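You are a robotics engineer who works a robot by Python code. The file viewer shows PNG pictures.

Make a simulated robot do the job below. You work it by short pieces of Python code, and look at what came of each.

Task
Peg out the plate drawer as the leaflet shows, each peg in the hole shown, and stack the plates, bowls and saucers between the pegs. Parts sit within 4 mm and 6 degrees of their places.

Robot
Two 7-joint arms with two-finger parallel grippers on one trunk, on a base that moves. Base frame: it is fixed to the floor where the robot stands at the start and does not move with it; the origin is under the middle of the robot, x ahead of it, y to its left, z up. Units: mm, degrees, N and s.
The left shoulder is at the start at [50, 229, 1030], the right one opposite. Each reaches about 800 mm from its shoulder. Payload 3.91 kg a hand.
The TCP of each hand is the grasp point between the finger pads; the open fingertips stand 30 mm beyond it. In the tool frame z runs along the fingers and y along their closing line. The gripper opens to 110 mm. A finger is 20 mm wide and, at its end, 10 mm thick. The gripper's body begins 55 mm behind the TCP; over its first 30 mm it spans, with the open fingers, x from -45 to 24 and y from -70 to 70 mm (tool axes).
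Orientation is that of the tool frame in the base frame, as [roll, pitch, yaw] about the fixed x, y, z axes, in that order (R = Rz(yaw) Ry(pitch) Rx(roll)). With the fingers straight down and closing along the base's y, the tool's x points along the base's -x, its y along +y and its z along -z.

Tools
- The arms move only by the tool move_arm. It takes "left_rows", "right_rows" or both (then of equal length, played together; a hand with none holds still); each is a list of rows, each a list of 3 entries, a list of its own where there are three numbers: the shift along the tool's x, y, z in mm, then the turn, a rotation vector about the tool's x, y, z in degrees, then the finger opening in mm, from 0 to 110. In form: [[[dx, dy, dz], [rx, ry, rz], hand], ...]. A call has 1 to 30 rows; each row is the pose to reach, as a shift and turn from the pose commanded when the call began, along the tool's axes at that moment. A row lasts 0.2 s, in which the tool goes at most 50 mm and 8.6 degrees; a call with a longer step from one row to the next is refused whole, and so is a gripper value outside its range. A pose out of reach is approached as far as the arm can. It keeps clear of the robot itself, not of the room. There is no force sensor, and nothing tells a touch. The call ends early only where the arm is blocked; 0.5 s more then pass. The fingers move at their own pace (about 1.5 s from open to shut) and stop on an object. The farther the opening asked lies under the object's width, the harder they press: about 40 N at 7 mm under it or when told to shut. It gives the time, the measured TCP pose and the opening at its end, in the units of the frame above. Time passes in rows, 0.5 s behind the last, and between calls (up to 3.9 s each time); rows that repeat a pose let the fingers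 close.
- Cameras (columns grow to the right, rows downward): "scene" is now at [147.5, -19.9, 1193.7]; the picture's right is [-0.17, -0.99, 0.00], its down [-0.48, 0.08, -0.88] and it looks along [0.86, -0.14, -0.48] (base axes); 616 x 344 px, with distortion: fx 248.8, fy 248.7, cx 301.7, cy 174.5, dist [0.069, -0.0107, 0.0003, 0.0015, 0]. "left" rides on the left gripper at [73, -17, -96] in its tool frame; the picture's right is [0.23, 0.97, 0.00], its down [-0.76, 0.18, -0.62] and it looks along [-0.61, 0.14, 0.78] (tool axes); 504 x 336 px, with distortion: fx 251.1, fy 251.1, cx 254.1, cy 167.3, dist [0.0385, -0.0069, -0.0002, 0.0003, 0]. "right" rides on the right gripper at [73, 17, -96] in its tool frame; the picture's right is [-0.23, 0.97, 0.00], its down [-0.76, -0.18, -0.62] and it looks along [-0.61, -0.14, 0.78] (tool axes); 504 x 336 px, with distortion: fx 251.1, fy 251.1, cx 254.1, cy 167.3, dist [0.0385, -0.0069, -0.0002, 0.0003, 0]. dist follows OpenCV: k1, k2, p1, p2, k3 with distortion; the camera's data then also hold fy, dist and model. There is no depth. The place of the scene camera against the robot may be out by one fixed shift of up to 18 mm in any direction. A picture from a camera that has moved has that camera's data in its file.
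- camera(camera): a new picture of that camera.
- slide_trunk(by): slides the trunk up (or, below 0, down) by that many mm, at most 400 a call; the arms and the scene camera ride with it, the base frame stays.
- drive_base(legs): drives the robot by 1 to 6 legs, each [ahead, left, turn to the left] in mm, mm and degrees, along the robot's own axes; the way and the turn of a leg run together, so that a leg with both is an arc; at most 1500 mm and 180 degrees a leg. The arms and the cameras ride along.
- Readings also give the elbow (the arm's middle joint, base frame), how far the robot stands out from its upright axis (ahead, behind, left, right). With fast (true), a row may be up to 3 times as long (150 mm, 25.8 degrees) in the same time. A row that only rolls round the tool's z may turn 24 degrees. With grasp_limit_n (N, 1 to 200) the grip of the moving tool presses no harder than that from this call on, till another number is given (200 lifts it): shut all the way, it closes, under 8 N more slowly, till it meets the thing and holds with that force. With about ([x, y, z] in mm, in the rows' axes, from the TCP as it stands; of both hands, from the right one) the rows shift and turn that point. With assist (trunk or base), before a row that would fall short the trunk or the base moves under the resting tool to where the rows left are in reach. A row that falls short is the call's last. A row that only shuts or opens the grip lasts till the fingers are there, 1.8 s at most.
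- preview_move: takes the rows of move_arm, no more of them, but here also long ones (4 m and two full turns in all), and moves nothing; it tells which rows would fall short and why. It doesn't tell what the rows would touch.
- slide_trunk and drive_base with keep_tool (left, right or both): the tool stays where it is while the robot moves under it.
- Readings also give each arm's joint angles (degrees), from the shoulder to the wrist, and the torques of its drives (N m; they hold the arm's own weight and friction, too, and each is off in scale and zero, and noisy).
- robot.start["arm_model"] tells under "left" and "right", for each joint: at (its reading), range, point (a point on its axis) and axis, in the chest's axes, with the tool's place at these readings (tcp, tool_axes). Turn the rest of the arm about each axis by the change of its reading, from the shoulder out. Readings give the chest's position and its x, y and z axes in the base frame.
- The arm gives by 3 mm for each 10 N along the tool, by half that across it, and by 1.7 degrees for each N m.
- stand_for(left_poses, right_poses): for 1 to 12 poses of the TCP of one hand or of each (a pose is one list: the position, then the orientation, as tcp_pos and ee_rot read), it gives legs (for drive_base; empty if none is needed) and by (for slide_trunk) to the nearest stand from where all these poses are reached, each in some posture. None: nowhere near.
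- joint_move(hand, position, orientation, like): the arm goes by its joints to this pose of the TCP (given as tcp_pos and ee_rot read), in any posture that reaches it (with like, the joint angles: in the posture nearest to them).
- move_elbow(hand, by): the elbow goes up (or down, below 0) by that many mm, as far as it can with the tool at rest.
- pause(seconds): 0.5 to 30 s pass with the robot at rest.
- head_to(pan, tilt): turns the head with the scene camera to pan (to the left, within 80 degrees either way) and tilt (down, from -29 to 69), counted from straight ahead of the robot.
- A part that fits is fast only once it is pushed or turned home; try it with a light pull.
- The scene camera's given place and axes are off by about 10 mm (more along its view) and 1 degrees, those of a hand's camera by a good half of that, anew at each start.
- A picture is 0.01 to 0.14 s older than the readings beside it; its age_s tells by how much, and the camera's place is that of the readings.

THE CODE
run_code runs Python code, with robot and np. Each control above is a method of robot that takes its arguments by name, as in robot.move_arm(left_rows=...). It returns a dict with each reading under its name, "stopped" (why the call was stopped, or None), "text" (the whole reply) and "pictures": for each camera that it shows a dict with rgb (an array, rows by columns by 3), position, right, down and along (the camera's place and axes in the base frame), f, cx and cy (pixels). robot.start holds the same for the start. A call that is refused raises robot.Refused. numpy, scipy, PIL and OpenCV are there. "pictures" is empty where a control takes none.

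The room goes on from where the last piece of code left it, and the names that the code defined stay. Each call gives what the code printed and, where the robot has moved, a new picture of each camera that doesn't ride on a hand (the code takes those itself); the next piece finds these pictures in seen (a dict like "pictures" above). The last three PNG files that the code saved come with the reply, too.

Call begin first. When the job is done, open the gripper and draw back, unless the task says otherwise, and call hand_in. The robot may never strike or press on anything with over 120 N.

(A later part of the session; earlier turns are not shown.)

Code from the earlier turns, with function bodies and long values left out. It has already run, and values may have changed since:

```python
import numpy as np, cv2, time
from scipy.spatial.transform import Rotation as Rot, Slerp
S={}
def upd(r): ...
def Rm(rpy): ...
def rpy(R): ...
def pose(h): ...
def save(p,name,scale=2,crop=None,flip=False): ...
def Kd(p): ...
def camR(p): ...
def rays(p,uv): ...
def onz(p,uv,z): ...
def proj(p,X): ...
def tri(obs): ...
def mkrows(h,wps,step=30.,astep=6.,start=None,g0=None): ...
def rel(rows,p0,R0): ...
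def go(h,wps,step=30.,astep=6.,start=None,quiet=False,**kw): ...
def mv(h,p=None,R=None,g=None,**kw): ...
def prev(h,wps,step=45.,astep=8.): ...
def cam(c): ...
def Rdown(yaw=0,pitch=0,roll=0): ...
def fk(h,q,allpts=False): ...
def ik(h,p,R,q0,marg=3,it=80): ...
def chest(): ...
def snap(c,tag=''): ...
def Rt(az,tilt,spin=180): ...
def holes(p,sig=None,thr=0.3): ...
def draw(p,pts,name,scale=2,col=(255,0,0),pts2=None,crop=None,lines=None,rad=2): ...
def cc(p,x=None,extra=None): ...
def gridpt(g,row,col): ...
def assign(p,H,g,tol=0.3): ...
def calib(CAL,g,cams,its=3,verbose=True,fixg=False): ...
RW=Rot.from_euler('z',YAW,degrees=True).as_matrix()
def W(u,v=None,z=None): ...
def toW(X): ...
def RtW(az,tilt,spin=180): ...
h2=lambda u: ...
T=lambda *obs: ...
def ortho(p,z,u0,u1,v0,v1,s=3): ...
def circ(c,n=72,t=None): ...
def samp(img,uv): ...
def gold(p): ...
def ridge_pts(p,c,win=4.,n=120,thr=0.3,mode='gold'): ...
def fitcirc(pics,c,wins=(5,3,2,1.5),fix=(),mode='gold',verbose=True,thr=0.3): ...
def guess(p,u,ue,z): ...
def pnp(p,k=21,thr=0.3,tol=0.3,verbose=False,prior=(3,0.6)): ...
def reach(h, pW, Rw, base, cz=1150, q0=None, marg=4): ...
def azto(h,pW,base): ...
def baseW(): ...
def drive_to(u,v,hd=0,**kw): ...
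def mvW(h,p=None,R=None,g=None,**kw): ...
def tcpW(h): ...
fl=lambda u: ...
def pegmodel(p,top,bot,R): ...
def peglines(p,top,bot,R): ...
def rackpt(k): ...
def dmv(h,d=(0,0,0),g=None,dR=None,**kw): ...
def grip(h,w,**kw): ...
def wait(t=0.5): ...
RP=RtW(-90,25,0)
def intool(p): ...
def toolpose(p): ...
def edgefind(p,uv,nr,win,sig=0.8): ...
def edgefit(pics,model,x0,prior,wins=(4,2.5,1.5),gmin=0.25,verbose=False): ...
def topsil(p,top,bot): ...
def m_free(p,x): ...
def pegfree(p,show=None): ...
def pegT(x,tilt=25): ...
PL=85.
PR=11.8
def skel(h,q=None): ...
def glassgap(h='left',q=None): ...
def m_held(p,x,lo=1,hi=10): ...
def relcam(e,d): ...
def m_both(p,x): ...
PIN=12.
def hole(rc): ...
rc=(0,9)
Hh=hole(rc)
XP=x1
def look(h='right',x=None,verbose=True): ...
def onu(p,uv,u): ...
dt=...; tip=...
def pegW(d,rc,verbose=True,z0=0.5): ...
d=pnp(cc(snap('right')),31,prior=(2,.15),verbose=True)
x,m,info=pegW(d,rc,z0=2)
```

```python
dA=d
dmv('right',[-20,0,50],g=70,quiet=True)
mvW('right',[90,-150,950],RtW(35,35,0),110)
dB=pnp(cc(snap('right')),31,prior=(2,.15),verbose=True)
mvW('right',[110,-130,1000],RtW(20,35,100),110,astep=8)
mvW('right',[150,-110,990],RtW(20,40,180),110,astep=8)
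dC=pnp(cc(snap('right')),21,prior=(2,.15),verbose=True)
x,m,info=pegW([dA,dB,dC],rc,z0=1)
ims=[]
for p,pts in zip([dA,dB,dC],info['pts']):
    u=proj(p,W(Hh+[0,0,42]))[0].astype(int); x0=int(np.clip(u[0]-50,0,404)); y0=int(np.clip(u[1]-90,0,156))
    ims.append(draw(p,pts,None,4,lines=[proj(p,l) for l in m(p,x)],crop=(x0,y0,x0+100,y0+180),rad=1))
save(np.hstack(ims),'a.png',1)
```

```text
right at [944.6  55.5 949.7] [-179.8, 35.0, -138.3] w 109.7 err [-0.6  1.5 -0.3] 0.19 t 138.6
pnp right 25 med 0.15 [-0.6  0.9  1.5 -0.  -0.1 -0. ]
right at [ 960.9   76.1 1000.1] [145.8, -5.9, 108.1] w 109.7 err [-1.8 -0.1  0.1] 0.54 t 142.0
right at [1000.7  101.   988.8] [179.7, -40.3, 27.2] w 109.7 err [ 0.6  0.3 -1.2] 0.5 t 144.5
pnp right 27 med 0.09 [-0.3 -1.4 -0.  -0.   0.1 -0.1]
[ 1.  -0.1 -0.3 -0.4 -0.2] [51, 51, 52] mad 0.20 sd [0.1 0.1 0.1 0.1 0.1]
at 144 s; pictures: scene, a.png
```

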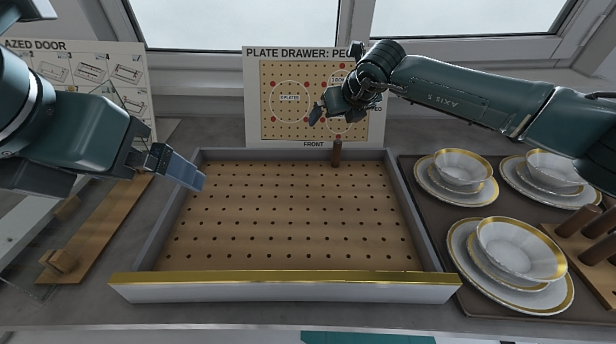

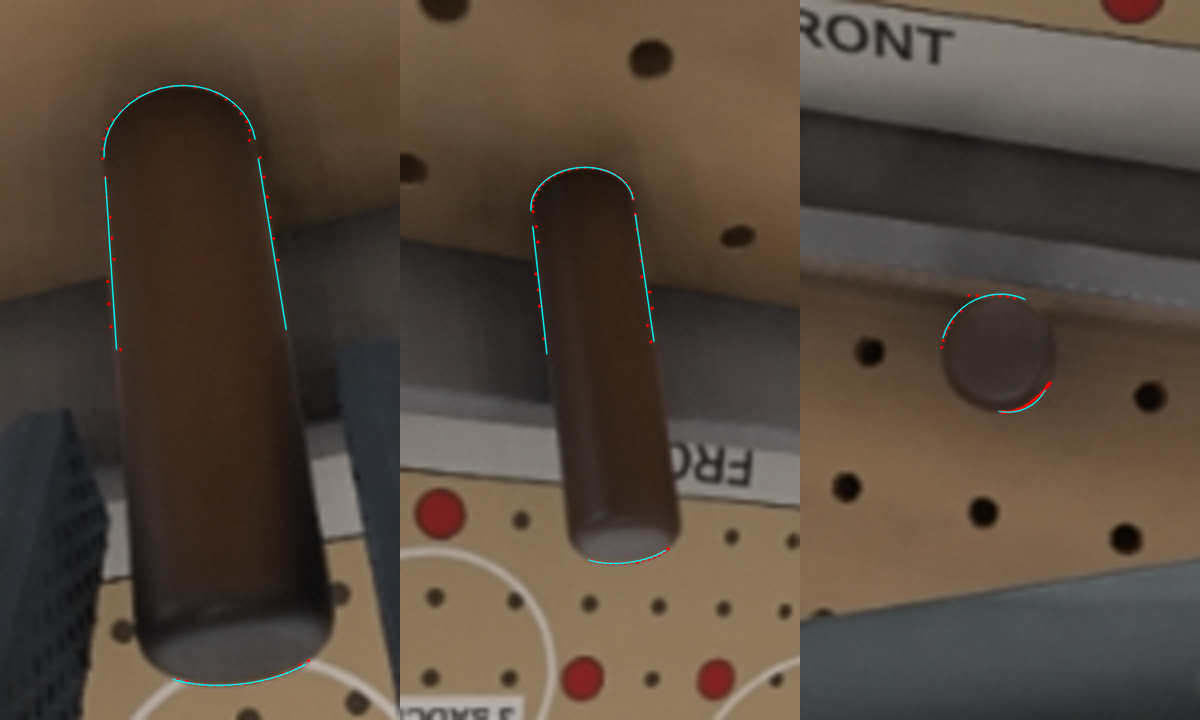

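```python
go('right',[(W(130,-120,1010),RtW(10,30,90),44),(W(150,-120,970),RtW(0,25,0),44)],astep=8)
mvW('right',[159,-120,915],RtW(0,25,0),44)
for i in range(2):
    d=pnp(cc(snap('right')),31,prior=(2,.15)); t=toW(toolpose(d)[0]); print(t)
    dmv('right',np.array([159,-120,892])-t,step=10,quiet=True)
d=pnp(cc(snap('right')),31,prior=(2,.15)); t=toW(toolpose(d)[0]); print(t)
print(grip('right',10))
def st(tag):
    d=pnp(cc(snap('right')),31,prior=(2,.15)); t=toW(toolpose(d)[0]); 
    dt=intool(d); x,info=edgefit([dt],m_held,[1,0,904-t[2],0,0],[1,1,4,.4,.4],wins=(6,3,1.5))
    print(tag,'tcp',t,'peg in hand',x,'top z %.1f'%(t[2]+x[2]),S['right_joint torques'],S['right_grip_width']); return d
st('grip')
dmv('right',[0,0,-3],step=1.5,quiet=True); st('-3')
dmv('right',[0,0,-4],step=1.5,quiet=True); st('-7')
dmv('right',[0,0,7],step=2,quiet=True); st('0')
dmv('right',[0,0,4],step=2,quiet=True); d=st('+4'); save(d,'a.png',2,flip=True)
```

```text
right at [1001.1   89.6  970.4] [179.9, 24.8, -173.1] w 44.2 err [-0.2 -1.1  0.4] 0.34 t 149.2
right at [1010.    91.8  916.4] [-180.0, 24.9, -173.4] w 44.2 err [-0.2  0.   1.4] 0.13 t 150.1
pnp: few holes 5
[ 157.  -120.2  915. ]
[ 160.4 -119.3  892.8]
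[ 158.8 -120.   891.5]
22.7
grip tcp [ 158.9 -120.   891.4] peg in hand [ 1.5 -0.1 12.2 -0.4 -0.1] top z 903.6 [18.89, -0.92, 4.38, -0.28, -0.25, -0.26, -0.02] 22.7
right at [1011.6   92.2  892.8] [-180.0, 25.0, -173.3] w 22.7 err [0.  0.1 3. ] 0.14 t 153.0
-3 tcp [ 159.  -119.8  891.4] peg in hand [ 1.3  0.1 12.3 -0.6  0.1] top z 903.7 [15.16, -1.58, 3.45, -0.2, 0.03, -0.4, 0.03] 22.7
right at [1011.6   92.4  892.8] [-180.0, 25.0, -173.3] w 22.7 err [0.  0.2 4. ] 0.0 t 153.7
-7 tcp [ 159.1 -119.6  891.3] peg in hand [ 1.3  0.1 12.3 -0.6  0.1] top z 903.7 [11.98, -1.51, 1.92, 0.44, 0.4, -0.38, 0.14] 22.7
right at [1011.8   92.6  892.8] [-179.9, 24.9, -173.3] w 22.7 err [ 0.2  0.2 -7. ] 0.14 t 155.0
0 tcp [ 159.2 -119.5  891.4] peg in hand [ 1.3  0.1 12.3 -0.5  0.1] top z 903.7 [18.53, -1.8, 4.4, -0.16, -0.02, -0.39, 0.06] 22.7
+4 tcp [ 158.9 -119.5  894.8] peg in hand [ 2.  -0.  12.  -0.3 -0. ] top z 906.9 [19.16, -0.29, 4.92, -0.26, -0.06, -0.42, 0.01] 22.7
at 156 s; pictures: scene, a.png
```

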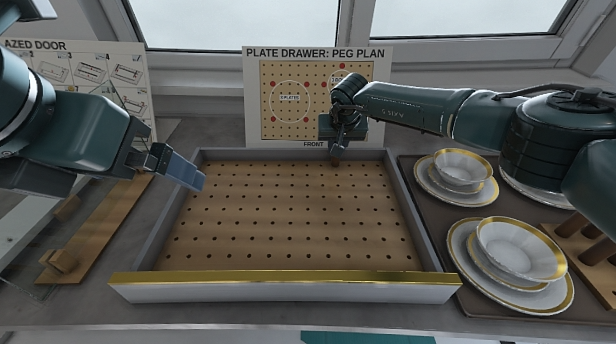

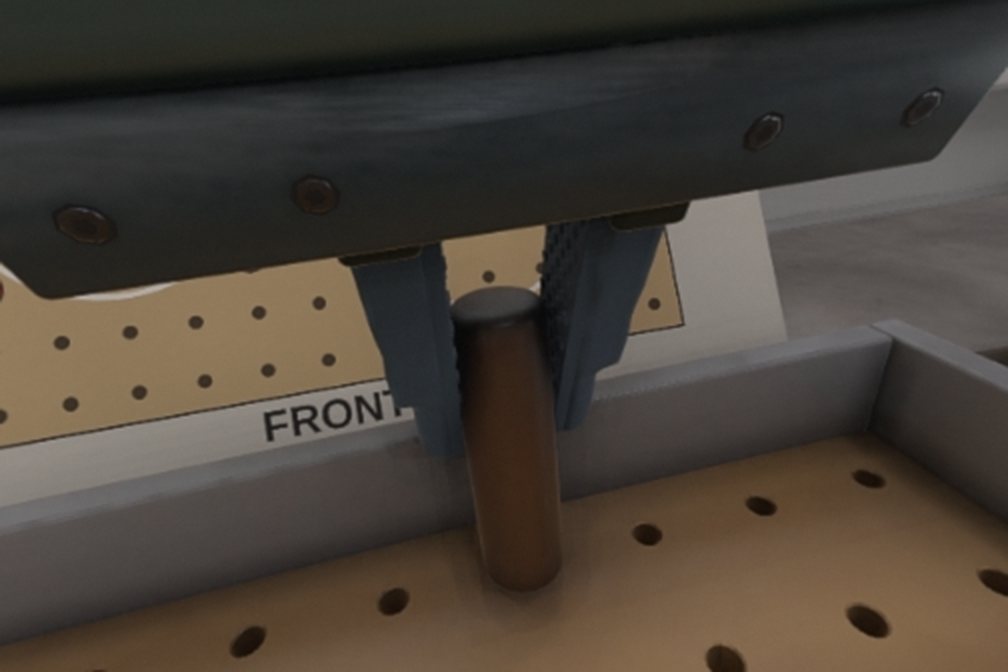

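```python
dmv('right',[0,0,-8],step=2,quiet=True); st('home')
dmv('right',[0,0,4],step=2,quiet=True)
grip('right',44); dmv('right',[-10,0,90],quiet=True)
DONE=[(0,9)]
def m_free(p,x):
    top,bot=pegT(x); L=pegmodel(p,top,bot,PR)
    return [L[0][1:-2],L[1][1:-2],L[2],topsil(p,top,bot)]
def pick(k,zt=882):
    P=rackpt(k); t=tcpW('right')
    go('right',[(W(t[0],t[1],max(t[2],1000)),None,44),(W(-120,-380,1010),RtW(-45,25,0),44),(W(P[0],P[1],975),RP,44)],astep=7,quiet=True)
    mvW('right',[*P,925],RP,44,quiet=True)
    mvW('right',[*P,zt],RP,44,step=15,quiet=True)
    for it in range(3):
        b=snap('right'); bt=intool(b); t=toW(toolpose(cc(b))[0])
        x,info=edgefit([bt],m_free,[t[1]-P[1],P[0]-t[0],900-t[2],0,0],[1.5,2,1.5,.15,.1],wins=(4,2.5,1.5),verbose=True)
        if abs(x[1])<0.9 and abs(x[0])<2.5: break
        dmv('right',[0.9*x[1],-0.5*x[0],0],quiet=True)
    im1=draw(bt,info['pts'][0],None,3,lines=[proj(bt,l) for l in m_free(bt,x)],crop=(170,10,350,230),rad=1)
    w=grip('right',10); print('w',w)
    assert 21<w<25
    go('right',[(pose('right')[0]+[0,0,20],None,None)],step=5,quiet=True)
    b2=snap('right')
    dmv('right',[0,0,112],quiet=True)
    save(np.hstack([im1,draw(b2,None,None,3,crop=(100,10,400,230))]),'a.png',1,flip=True)
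    return x
xk=pick((1,0))
```

```text
right at [1011.3   92.3  892.5] [-180.0, 25.1, -173.3] w 22.7 err [-0.6 -1.   5.2] 0.22 t 156.6
home tcp [ 159.1 -119.7  891.3] peg in hand [ 1.4  0.1 12.3 -0.5  0.1] top z 903.6 [14.15, -1.66, 3.14, -0.23, 0.05, -0.35, 0.06] 22.7
right at [1011.6   92.3  892.5] [180.0, 24.8, -173.3] w 22.7 err [ 0.3  0.  -4. ] 0.3 t 157.2
[ 0.4  0.3 21.   0.1  0.1] [57] mad 0.11 sd [0.3 0.1 0.1 0.2 0.1]
w 22.6
at 169 s; pictures: scene, a.png
```

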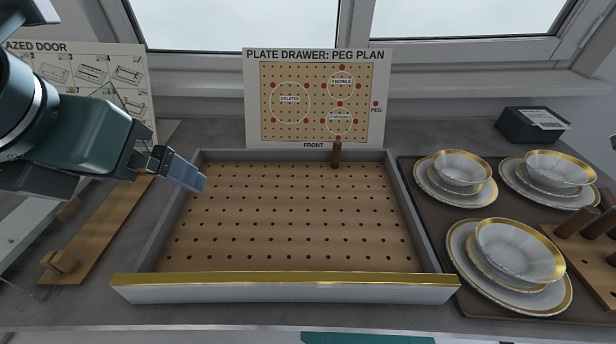

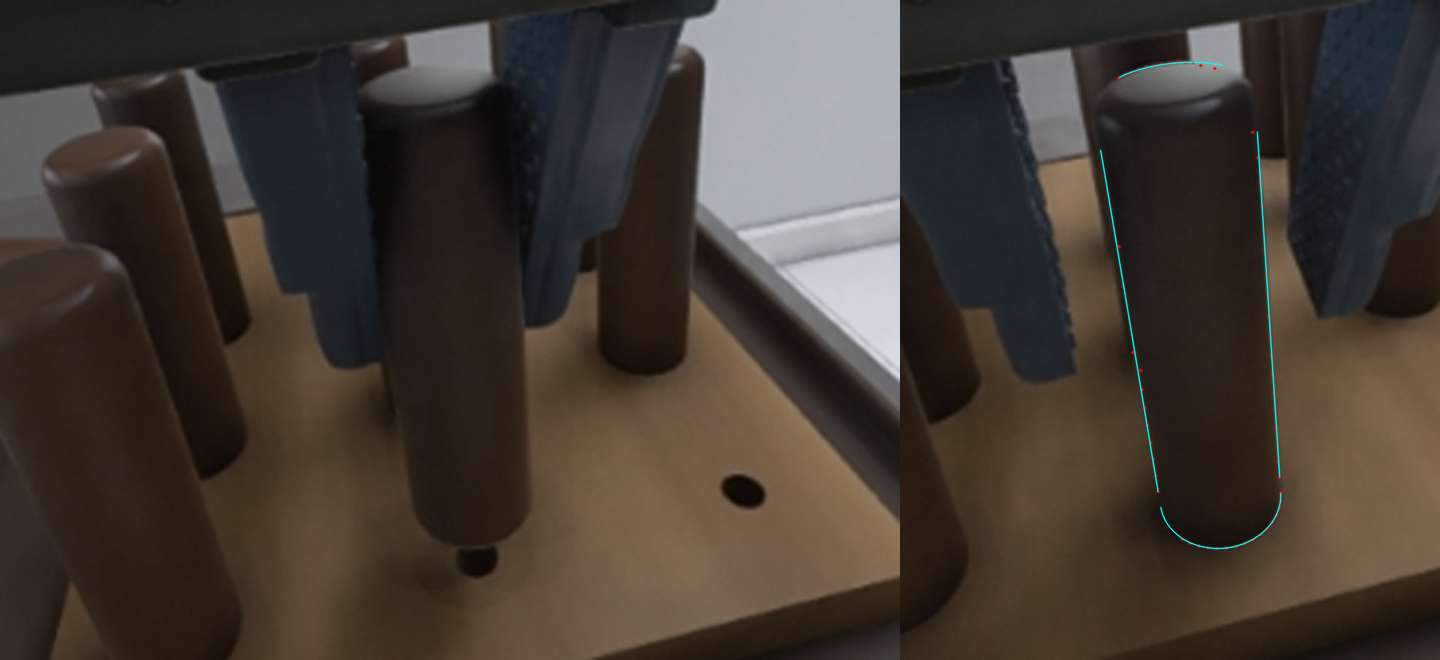

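```python
def heldfit(d,x0,verbose=True,pr=[1,1,2,.4,.4],wins=(4,2,1.5)):
    dt=intool(d); dt.pop('sm',None)
    return edgefit([dt],m_held,x0,pr,wins=wins,verbose=verbose)[0]
def carry(rc,az,x0):
    Hh=hole(rc); zt=Hh[2]+PIN+PL-x0[2]
    go('right',[(W(-120,-380,1020),RtW(-45,25,0),None),(W(Hh[0]-20,min(Hh[1],-100),1020),RtW(min(az,15),25,0),None),(W(Hh[0],Hh[1],1020),RtW(az,25,0),None)],astep=7,quiet=True)
    mvW('right',[Hh[0],Hh[1],zt+25],RtW(az,25,0),quiet=True)
def insert(rc,az,x0,release=True):
    global XP
    Hh=hole(rc); fw=np.array([np.cos(np.radians(az)),np.sin(np.radians(az)),0]); aim=Hh+0.7*fw
    XP=heldfit(snap('right'),[x0[0],0,x0[2],0,0])
    d,tip,axW=look('right',XP)
    assert np.linalg.norm((tip-aim)[:2])<8 and d.get('nh',0)>=6
    dmv('right',aim+[0,0,4]-tip,step=10,quiet=True); d,tip,axW=look('right',XP)
    for it in range(4):
        if np.linalg.norm((tip-aim)[:2])<0.9 and tip[2]-aim[2]<4.5: break
        dmv('right',0.7*(aim+[0,0,2.5]-tip),step=10,quiet=True); d,tip,axW=look('right',XP)
    for tr in range(5):
        dmv('right',(aim-tip)*[0.6,0.6,1]+[0,0,-6],step=1.5,quiet=True); d,tip,axW=look('right',XP)
        if tip[2]<Hh[2]-3.5: break
        print('not in; lift and retry')
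        dmv('right',(aim-tip)*[0.6,0.6,0]+[0,0,7],step=3,quiet=True); d,tip,axW=look('right',XP)
    else:
        print('FAILED'); return False
    dmv('right',[0,0,Hh[2]-PIN-tip[2]-3.5],step=2,quiet=True); d,tip,axW=look('right',XP)
    x=heldfit(d,XP); t=toW(toolpose(d)[0]); ztop=t[2]+x[2]; print('top z %.1f'%ztop)
    if ztop>905.2 or not release: save(d,'b.png',2,flip=True); return False
    r=upd(robot.move_arm(right_rows=rel([(pose('right')[0]+[0,0,2.5],pose('right')[1],10)],*pose('right'))))
    grip('right',44); dmv('right',[0,0,50],quiet=True)
    d=pnp(cc(snap('right')),31,prior=(2,.15)); save(d,'b.png',2,flip=True)
    dmv('right',[0,0,60],quiet=True); DONE.append(rc); return True
carry((2,5),27,xk); print(S['right_joint angles']); insert((2,5),27,xk)
```

```text
right at [ 911.6  240.5 1016.3] [-179.9, 24.9, -146.3] w 22.6 err [-1.5 -1.  -3.7] 0.14 t 174.6
[85.5, 0.7, -97.4, 60.1, -105.4, 60.8, -142.1]
[ 0.5 -0.2 20.5 -0.   0.1] [54] mad 0.07 sd [0.4 0.1 0.1 0.3 0.2]
tip [ 80.2  40.8 843.6] lean [-0.1  0.1] holes 21 0.09
tip [ 80.5  38.6 823.1] lean [-0.1  0.2] holes 20 0.11
tip [ 80.7  40.  821.6] lean [-0.1  0.2] holes 19 0.09
tip [ 80.9  40.4 813.8] lean [-0.   0.2] holes 22 0.13
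right at [914.5 243.1 884.4] [-179.8, 25.2, -146.3] w 22.6 err [-0.3  0.4  3.9] 0.34 t 180.1
tip [ 80.8  40.5 806.7] lean [-0.3  0.2] holes 20 0.1
[ 0.3 -0.2 20.6 -0.1 -0. ] [52] mad 0.07 sd [0.4 0.1 0.1 0.3 0.2]
top z 903.7
at 183 s; pictures: scene, b.png
```

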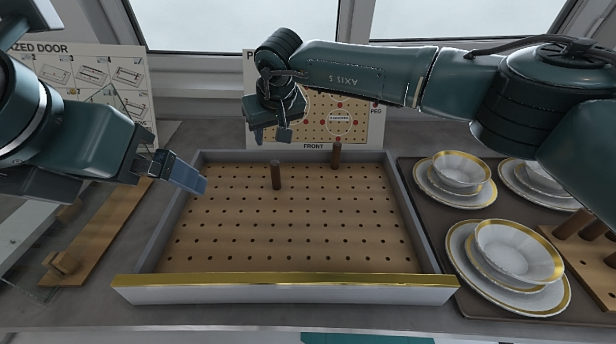

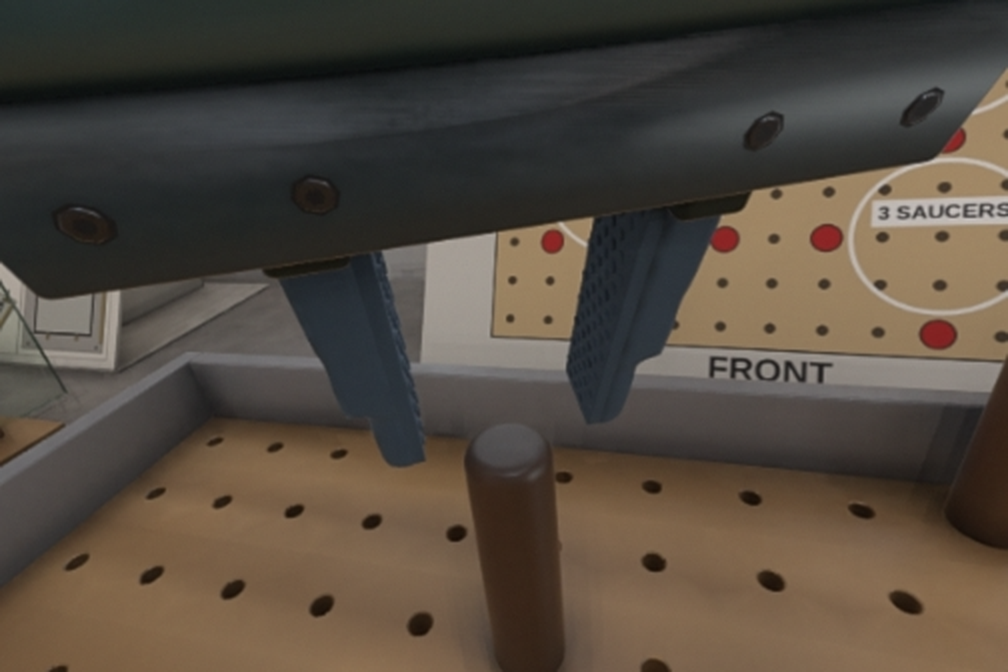

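```python
xk=pick((2,0)); carry((2,7),18,xk); print(S['right_joint angles']); print(insert((2,7),18,xk))
```

```text
right at [ 854.3 -382.   975.4] [-179.6, 24.7, 97.1] w 43.5 err [ 3.1 -1.   0.4] 0.53 t 188.3
[-0.4 -1.  18.9  0.1 -0.2] [63] mad 0.19 sd [0.3 0.1 0.1 0.2 0.1]
[-0.1 -0.8 19.2  0.1 -0.2] [63] mad 0.15 sd [0.3 0.1 0.1 0.2 0.1]
w 22.9
right at [ 918.8  161.5 1023.1] [-180.0, 24.9, -155.4] w 22.9 err [-3.6 -0.6  3.1] 0.13 t 198.5
[87.9, 13.3, -99.6, 73.0, -107.4, 61.8, -132.4]
[-0.1 -0.  19.1  0.1  0.1] [53] mad 0.04 sd [0.4 0.1 0.1 0.3 0.2]
tip [ 79.9 -40.1 841.6] lean [0.  0.2] holes 22 0.1
tip [ 81.3 -39.7 823.5] lean [0.  0.2] holes 21 0.13
tip [ 81.  -39.9 822.1] lean [0.  0.2] holes 21 0.12
tip [ 81.2 -39.6 813.6] lean [0.  0.2] holes 21 0.09
right at [924.4 162.2 885.8] [-180.0, 25.1, -154.9] w 22.9 err [ 0.2 -0.2  3.8] 0.33 t 204.1
tip [ 81.2 -39.6 806.8] lean [-0.2  0.2] holes 18 0.13
[-0.2 -0.1 19.1  0.  -0.1] [52] mad 0.06 sd [0.4 0.1 0.1 0.3 0.1]
top z 903.8
right at [922.5 161.8 933.9] [179.6, 25.1, -155.1] w 43.5 err [-2.6 -2.5  1.8] 0.0 t 206.2
True
at 207 s; pictures: scene, a.png, b.png
```

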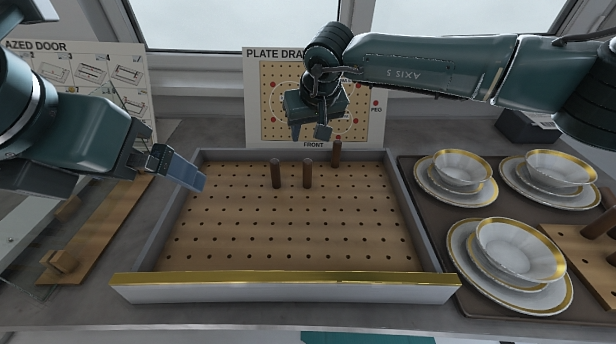

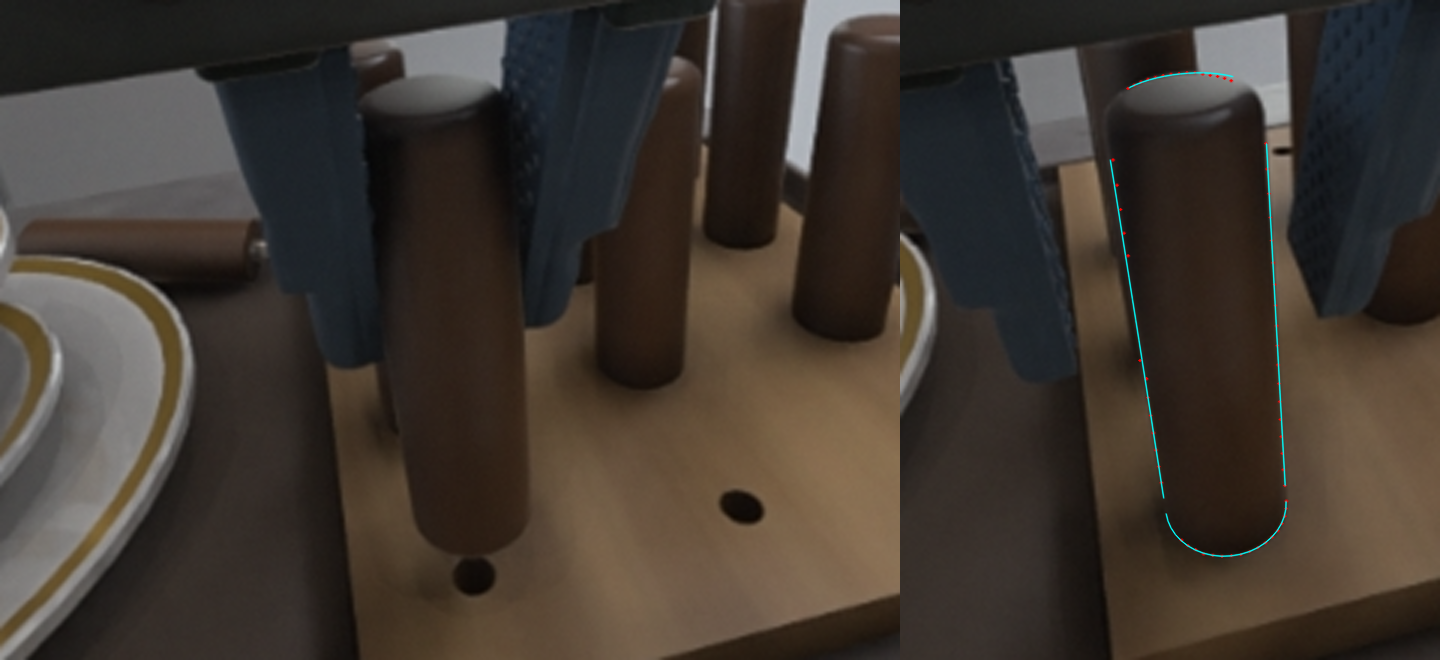

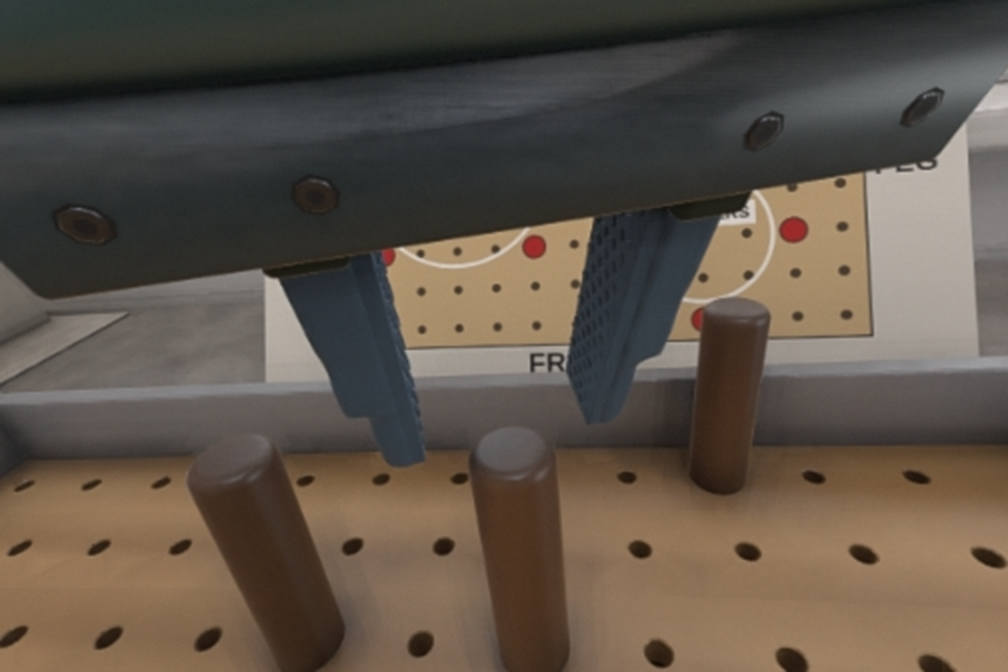

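```python
xk=pick((0,1)); carry((2,11),5,xk); ok=insert((2,11),5,xk); print(ok)
if ok:
    xk=pick((1,1)); carry((4,9),12,xk); print(insert((4,9),12,xk))
```

```text
right at [ 736.9 -440.8  978.5] [179.8, 25.3, 96.4] w 43.5 err [1.4 2.1 3.5] 0.4 t 212.3
[-2.3  2.9 22.1 -1.9  1. ] [58] mad 0.13 sd [0.5 0.1 0.2 0.4 0.1]
[ 1.8 -1.  20.7  0.1 -0.4] [57] mad 0.11 sd [0.3 0.1 0.1 0.2 0.1]
[ 0.8 -0.1 20.7  0.1 -0.4] [60] mad 0.14 sd [0.2 0.1 0.1 0.2 0.1]
w 22.7
[ 0.7 -0.2 20.6 -0.1  0. ] [54] mad 0.08 sd [0.4 0.1 0.1 0.3 0.2]
tip [  79.4 -199.3  842. ] lean [-0.1  0.4] holes 13 0.11
tip [  80.5 -199.4  823.7] lean [-0.1  0.4] holes 11 0.12
tip [  80.3 -200.2  822.3] lean [-0.1  0.5] holes 12 0.09
tip [  80.7 -200.5  812.3] lean [-0.1  0.4] holes 13 0.11
right at [941.8   3.7 883.4] [-179.7, 25.2, -168.1] w 22.7 err [-0.8  1.4  2.6] 0.22 t 227.7
tip [  80.8 -200.5  806.5] lean [-0.3  0.3] holes 12 0.08
[ 0.4 -0.3 20.6 -0.3 -0.1] [52] mad 0.09 sd [0.4 0.2 0.1 0.3 0.2]
top z 903.6
True
[ 0.5 -0.4 18.7 -0.  -0.1] [56] mad 0.10 sd [0.2 0.1 0.1 0.1 0.1]
w 22.4
[ 0.4 -0.2 18.6 -0.2 -0. ] [54] mad 0.09 sd [0.5 0.2 0.1 0.3 0.2]
tip [  -0.3 -118.2  843.4] lean [-0.3  0.1] holes 25 0.11
tip [   1.1 -120.5  822.1] lean [-0.3  0.1] holes 21 0.12
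tip [   1.  -119.6  813.6] lean [-0.2  0.1] holes 19 0.09
right at [852.5  73.7 886.1] [179.6, 25.1, -161.6] w 22.4 err [-0.6  0.   3.9] 0.55 t 249.6
tip [   0.4 -119.6  807. ] lean [-0.2 -0.3] holes 20 0.1
[ 0.2 -0.2 18.6 -0.2 -0.1] [54] mad 0.06 sd [0.4 0.1 0.1 0.3 0.1]
top z 904.0
right at [853.   72.3 993.5] [179.6, 25.1, -161.4] w 43.5 err [-0.5 -1.  -2.8] 0.0 t 252.5
True
at 253 s; pictures: scene, a.png, b.png
```

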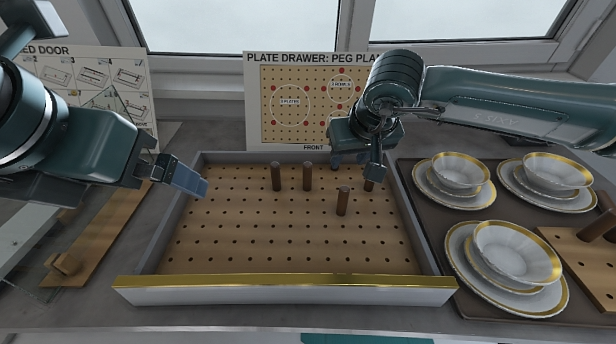

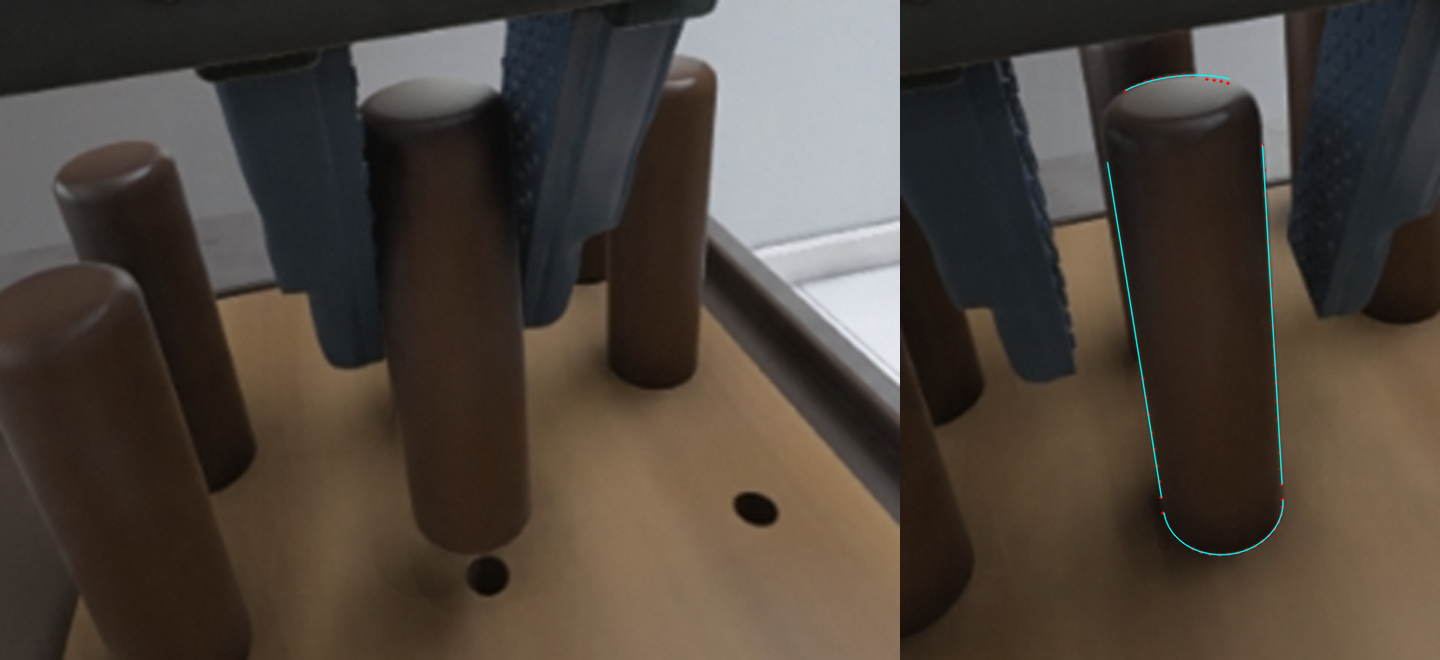

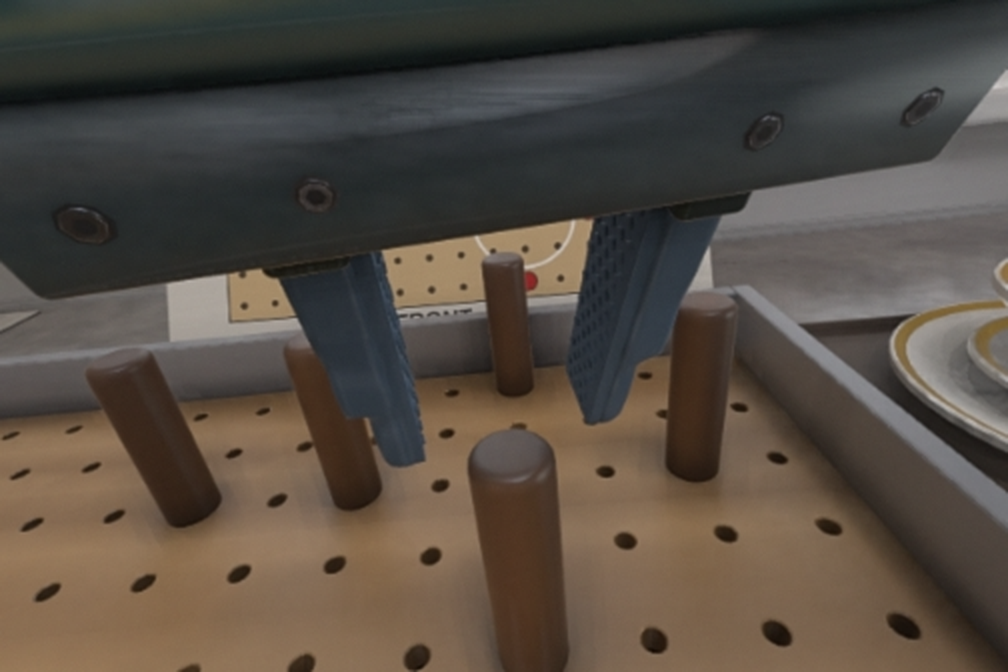

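```python
b=baseW(); print(b)
print(prev('left',[(W(b[0]+340,b[1]+370,1220),RtW(15,50,180),None)]))
mvW('left',[b[0]+340,b[1]+370,1220],RtW(15,50,180)); print(skel('left').round(),glassgap(),S['left_joint angles'])
xk=pick((2,1))
go('right',[(W(-120,-380,1020),RtW(-45,25,0),None),(W(-40,-150,1020),RtW(10,25,0),None)],astep=7,quiet=True)
drive_to(-520,100,0); print(skel('left').round(),glassgap())
def over(rc,az,x0):
    Hh=hole(rc); zt=Hh[2]+PIN+PL-x0[2]
    mvW('right',[Hh[0],Hh[1],1020],RtW(az,25,0),astep=7,quiet=True)
    mvW('right',[Hh[0],Hh[1],zt+25],RtW(az,25,0),quiet=True); print(S['right_joint angles'])
over((2,1),30,xk)
```

```text
[-516.9  -30.5    0.1]
left hand would fall short: row 1, 2 (row 1: joint 4 at its end (1 is at the shoulder); short by 33.0 mm and 5.0 degrees; another posture of the arm reaches the last pose; with assist the robot looks for a place from which the rows are in reach)
left at [ 642.   328.  1115.5] [-179.9, -30.1, -2.5] w 110.0 err [  18.9 -181.1 -104.5] 31.17 t 253.2
[[-467.  199. 1171.]
 [-319.  465. 1234.]
 [-273.  172. 1281.]
 [-179.  157. 1116.]] 235.0 [112.4, 62.5, -82.4, 144.4, -90.5, 88.9, 73.6]
right at [ 859.1 -430.8  978.8] [179.9, 25.0, 96.6] w 43.5 err [ 3.1 -0.1  3.8] 0.1 t 257.6
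[-0.   0.4 19.7 -0.  -0.1] [60] mad 0.16 sd [0.2 0.1 0.1 0.1 0.1]
w 22.8
base [-518.6  104.9    0.1] None
[[-469.  332. 1167.]
 [-322.  598. 1232.]
 [-276.  305. 1279.]
 [-181.  289. 1114.]] 158.0
[81.0, -5.0, -89.9, 52.4, -110.3, 63.2, -149.1]
at 272 s; pictures: scene, a.png
```

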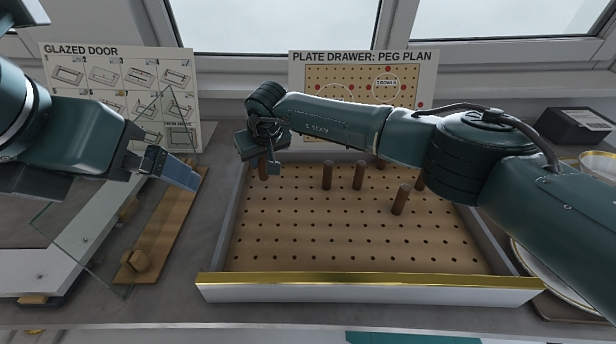

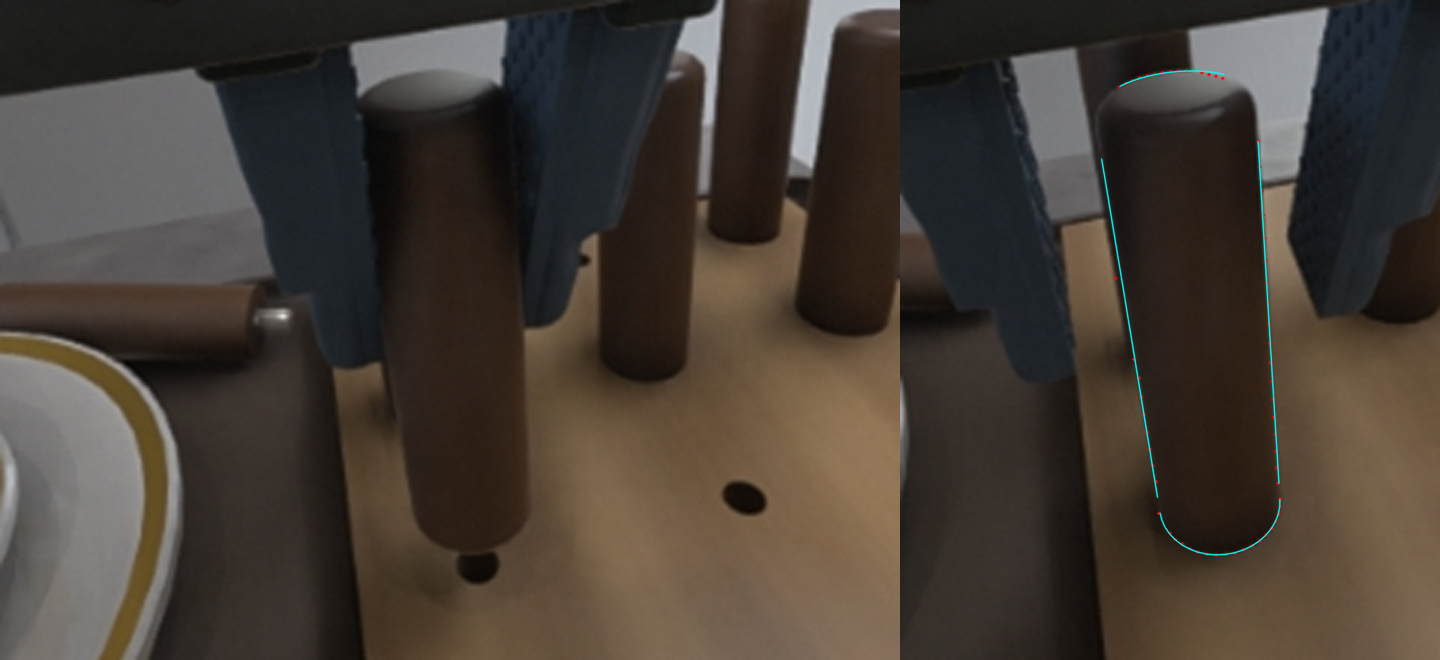

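```python
print(insert((2,1),30,xk))
b=baseW()
wp=[(W(b[0]+400,b[1]+220,1180),RtW(0,30,180),None),(W(b[0]+400,b[1]+400,1230),RtW(20,30,180),None)]
print(prev('left',wp))
```

```text
[ 0.3 -0.1 19.8  0.1  0.2] [49] mad 0.09 sd [0.5 0.2 0.2 0.4 0.2]
tip [ 79.5 202.3 842.8] lean [-0.2  0.2] holes 10 0.11
tip [ 80.5 200.1 822.6] lean [-0.   0.2] holes 9 0.12
tip [ 80.8 199.9 812.5] lean [-0.1  0.3] holes 9 0.1
tip [ 80.9 200.  807. ] lean [-0.1  0.3] holes 9 0.07
[ 0.5 -0.3 18.9 -0.2 -0. ] [53] mad 0.15 sd [0.6 0.2 0.2 0.4 0.2]
top z 903.1
True
every row is in reach
at 279 s; pictures: scene, b.png
```

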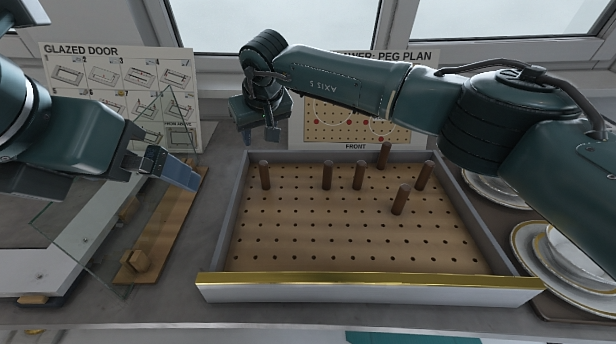

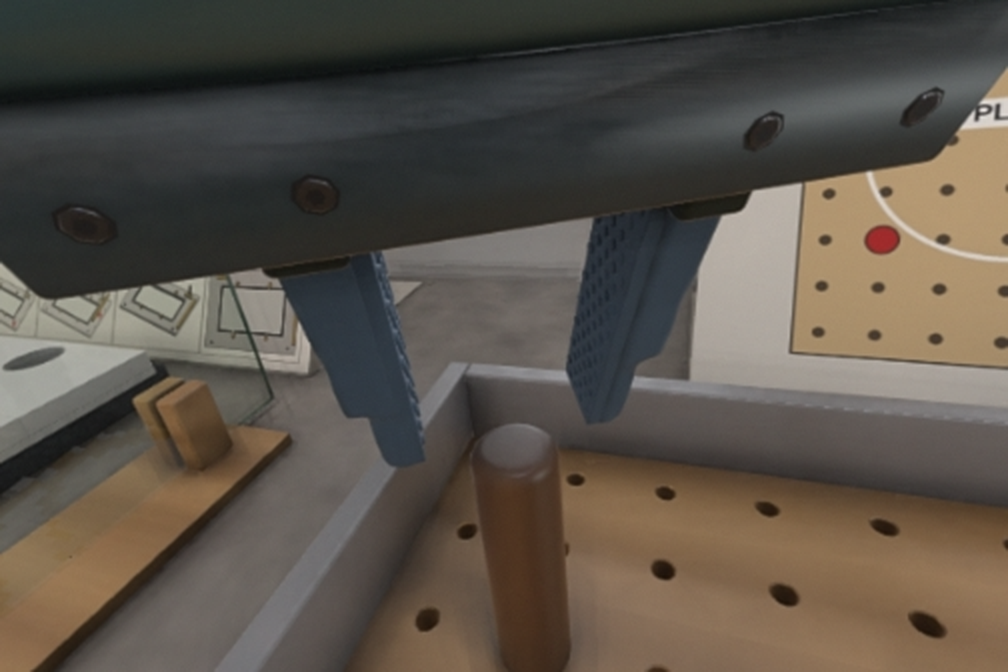

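```python
_go=go
def go(h,wps,tol=(9,3),**kw):
    r=_go(h,wps,**kw)
    p=[w[0] for w in wps if w[0] is not None]; R=[w[1] for w in wps if w[1] is not None]
    if r['stopped']: raise RuntimeError('stopped: '+str(r['stopped']))
    if 'out of reach' in r['text'] and tol:
        e=np.linalg.norm(pose(h)[0]-p[-1]) if p else 0; ea=np.degrees(Rot.from_matrix(pose(h)[1].T@R[-1]).magnitude()) if R else 0
        if e>tol[0] or ea>tol[1]: raise RuntimeError('short: '+[l for l in r['text'].split('\n') if 'out of reach' in l][0])
    return r
go('left',wp); print(skel('left').round(),glassgap())
mvW('right',[-40,-100,1020],RtW(0,25,0),quiet=True)
drive_to(-520,0,0)
xk=pick((0,2))
go('right',[(W(-120,-380,1020),RtW(-45,25,0),None),(W(-60,-150,1020),RtW(10,25,0),None)],astep=7,quiet=True)
drive_to(-520,100,0); print(glassgap())
over((6,1),38,xk); print(insert((6,1),38,xk))
```

```text
left at [ 664.4  679.9 1230.5] [180.0, -29.9, 26.8] w 110.0 err [ 2.7 -0.6  0.5] 0.16 t 281.4
[[-470.  332. 1166.]
 [-393.  629. 1219.]
 [-206.  473. 1396.]
 [-118.  506. 1231.]] 206.0
base [-517.8   -0.5   -0.1] None
right at [ 739.8 -489.6  973.9] [-179.9, 24.8, 96.7] w 43.6 err [-0.5  3.1 -1.1] 0.22 t 289.9
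[-2.   2.6 20.4 -0.2  0.1] [70] mad 0.17 sd [0.4 0.1 0.1 0.3 0.1]
[-0.9  0.  20.3 -0.  -0.1] [55] mad 0.10 sd [0.2 0.1 0.1 0.1 0.1]
w 22.7
right at [ 743.3 -494.3 1014. ] [-180.0, 25.5, 96.8] w 22.7 err [ 1.  -2.8  1.1] 0.0 t 295.6
base [-525.9   97.    -0.3] None
205.0
right at [ 733.4  382.9 1022. ] [-180.0, 25.3, -135.4] w 22.7 err [-2.2  1.1  2. ] 0.31 t 303.6
[77.1, 7.1, -89.9, 95.5, -122.5, 74.0, -126.6]
[-0.8 -0.3 20.1  0.  -0.2] [52] mad 0.10 sd [0.4 0.2 0.1 0.3 0.2]
tip [-82.1 199.7 842.8] lean [ 0.3 -0.2] holes 21 0.12
tip [-79.3 200.6 822.9] lean [ 0.3 -0.1] holes 17 0.09
tip [-79.3 200.1 812.3] lean [ 0.4 -0.2] holes 19 0.12
right at [738.4 382.8 884.8] [179.6, 25.1, -135.5] w 22.7 err [0.2 0.  4.2] 0.26 t 308.9
tip [-79.4 200.1 807.1] lean [ 0.2 -0.2] holes 15 0.1
[-0.8 -0.3 19.9  0.1 -0.2] [53] mad 0.08 sd [0.4 0.1 0.1 0.3 0.2]
top z 903.9
right at [738.4 385.1 993.8] [179.8, 25.0, -135.4] w 43.6 err [-1.4  3.4  0.9] 0.0 t 311.9
True
at 312 s; pictures: scene, a.png, b.png
```

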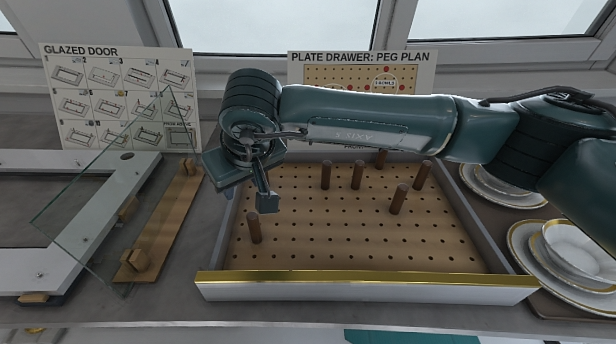

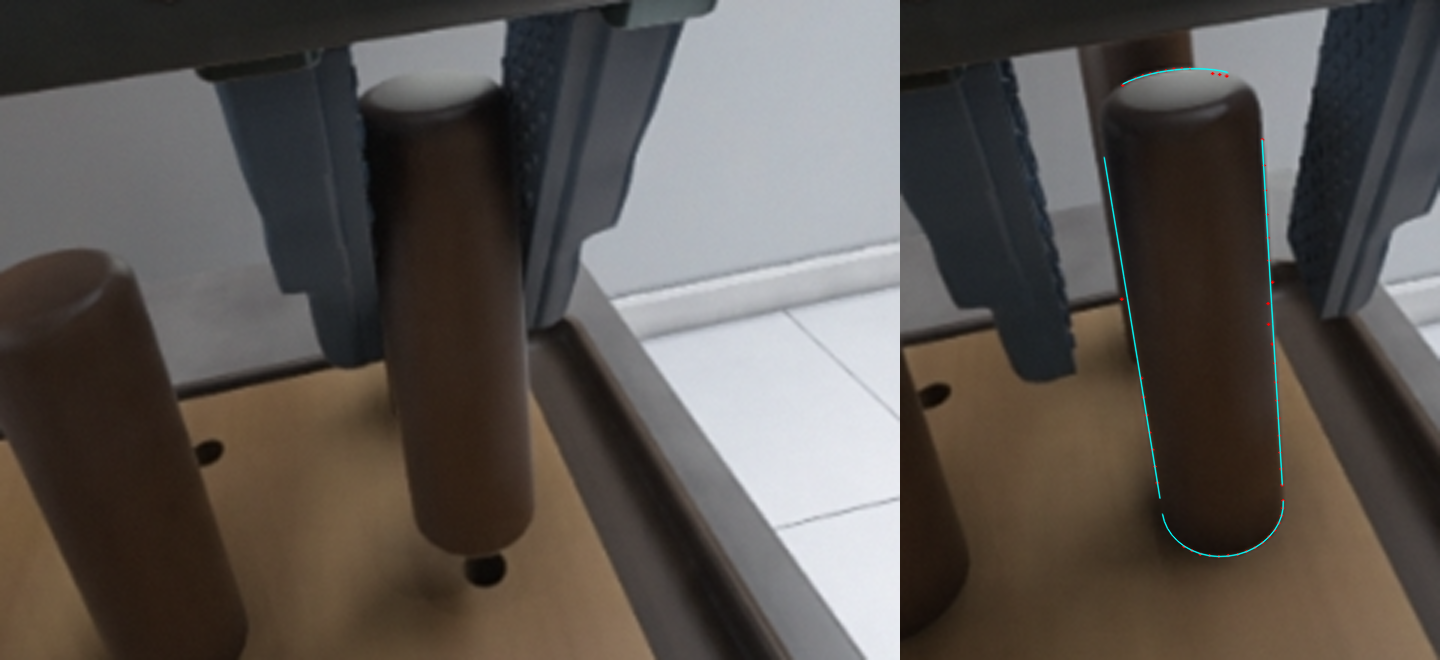

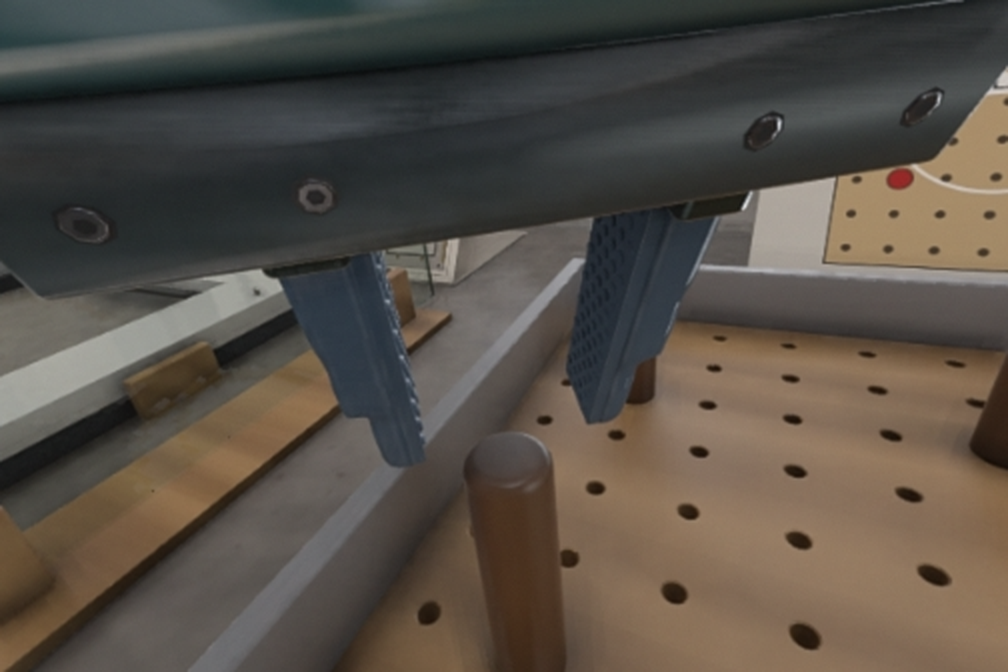

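```python
mvW('right',[-60,-80,1020],RtW(0,25,0),quiet=True)
drive_to(-520,-10,0)
xk=pick((1,2)); carry((6,5),33,xk); ok=insert((6,5),33,xk); print(ok)
if ok:
    xk=pick((2,2)); carry((6,7),22,xk); print(insert((6,7),22,xk))
```

```text
right at [ 787.8  102.7 1021.3] [-180.0, 25.0, -173.1] w 43.6 err [-0.2 -3.3  1.3] 0.22 t 314.3
base [-518.    -6.     0.3] None
[-1.3  1.7 20.  -0.2 -0.1] [68] mad 0.11 sd [0.3 0.1 0.1 0.3 0.1]
[-0.2 -0.1 19.9 -0.3 -0.1] [68] mad 0.10 sd [0.3 0.1 0.1 0.3 0.1]
w 22.5
[-0.2 -0.3 19.9 -0.1 -0.1] [54] mad 0.08 sd [0.4 0.2 0.1 0.3 0.2]
tip [-81.   41.5 842.3] lean [-0.1 -0.2] holes 33 0.1
tip [-79.2  38.4 823.2] lean [-0.1 -0.2] holes 30 0.12
tip [-79.2  39.3 822.1] lean [-0.  -0.2] holes 29 0.1
tip [-80.   40.3 822.1] lean [-0.  -0.2] holes 33 0.14
tip [-79.8  40.  812.3] lean [-0.1 -0.2] holes 31 0.14
right at [756.  223.9 884.8] [179.8, 25.2, -140.4] w 22.5 err [-0.3  1.8  3.5] 0.23 t 337.6
tip [-79.7  40.  807. ] lean [-0.2 -0.3] holes 29 0.08
[-0.3 -0.4 19.9 -0.1 -0.2] [54] mad 0.11 sd [0.4 0.2 0.1 0.3 0.2]
top z 904.0
right at [755.4 224.6 935.1] [179.8, 25.1, -140.4] w 43.5 err [0.  2.9 1.5] 0.1 t 339.6
True
[ 0.2  0.3 18.8 -0.1 -0.2] [70] mad 0.09 sd [0.2 0.1 0.1 0.2 0.1]
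w 22.6
[ 0.3 -0.1 18.9 -0.  -0. ] [54] mad 0.05 sd [0.4 0.1 0.1 0.3 0.1]
tip [-79.6 -40.4 841.7] lean [-0.2  0. ] holes 37 0.1
tip [-79.3 -40.  823.7] lean [-0.2  0.1] holes 28 0.09
tip [-79.3 -40.1 822.6] lean [-0.1  0. ] holes 31 0.12
tip [-79.1 -40.2 811.8] lean [-0.1 -0. ] holes 27 0.16
right at [765.  142.8 886.3] [179.9, 25.3, -151.3] w 22.6 err [-0.4 -0.8  4.1] 0.26 t 361.9
tip [-79.2 -40.2 807.2] lean [-0.3  0. ] holes 26 0.12
[ 0.3 -0.2 19.   0.1 -0.1] [54] mad 0.08 sd [0.4 0.2 0.1 0.3 0.2]
top z 904.3
right at [762.5 145.4 936.2] [179.9, 25.3, -151.2] w 43.8 err [-1.7  2.3  2. ] 0.1 t 363.9
True
at 365 s; pictures: scene, a.png, b.png
```

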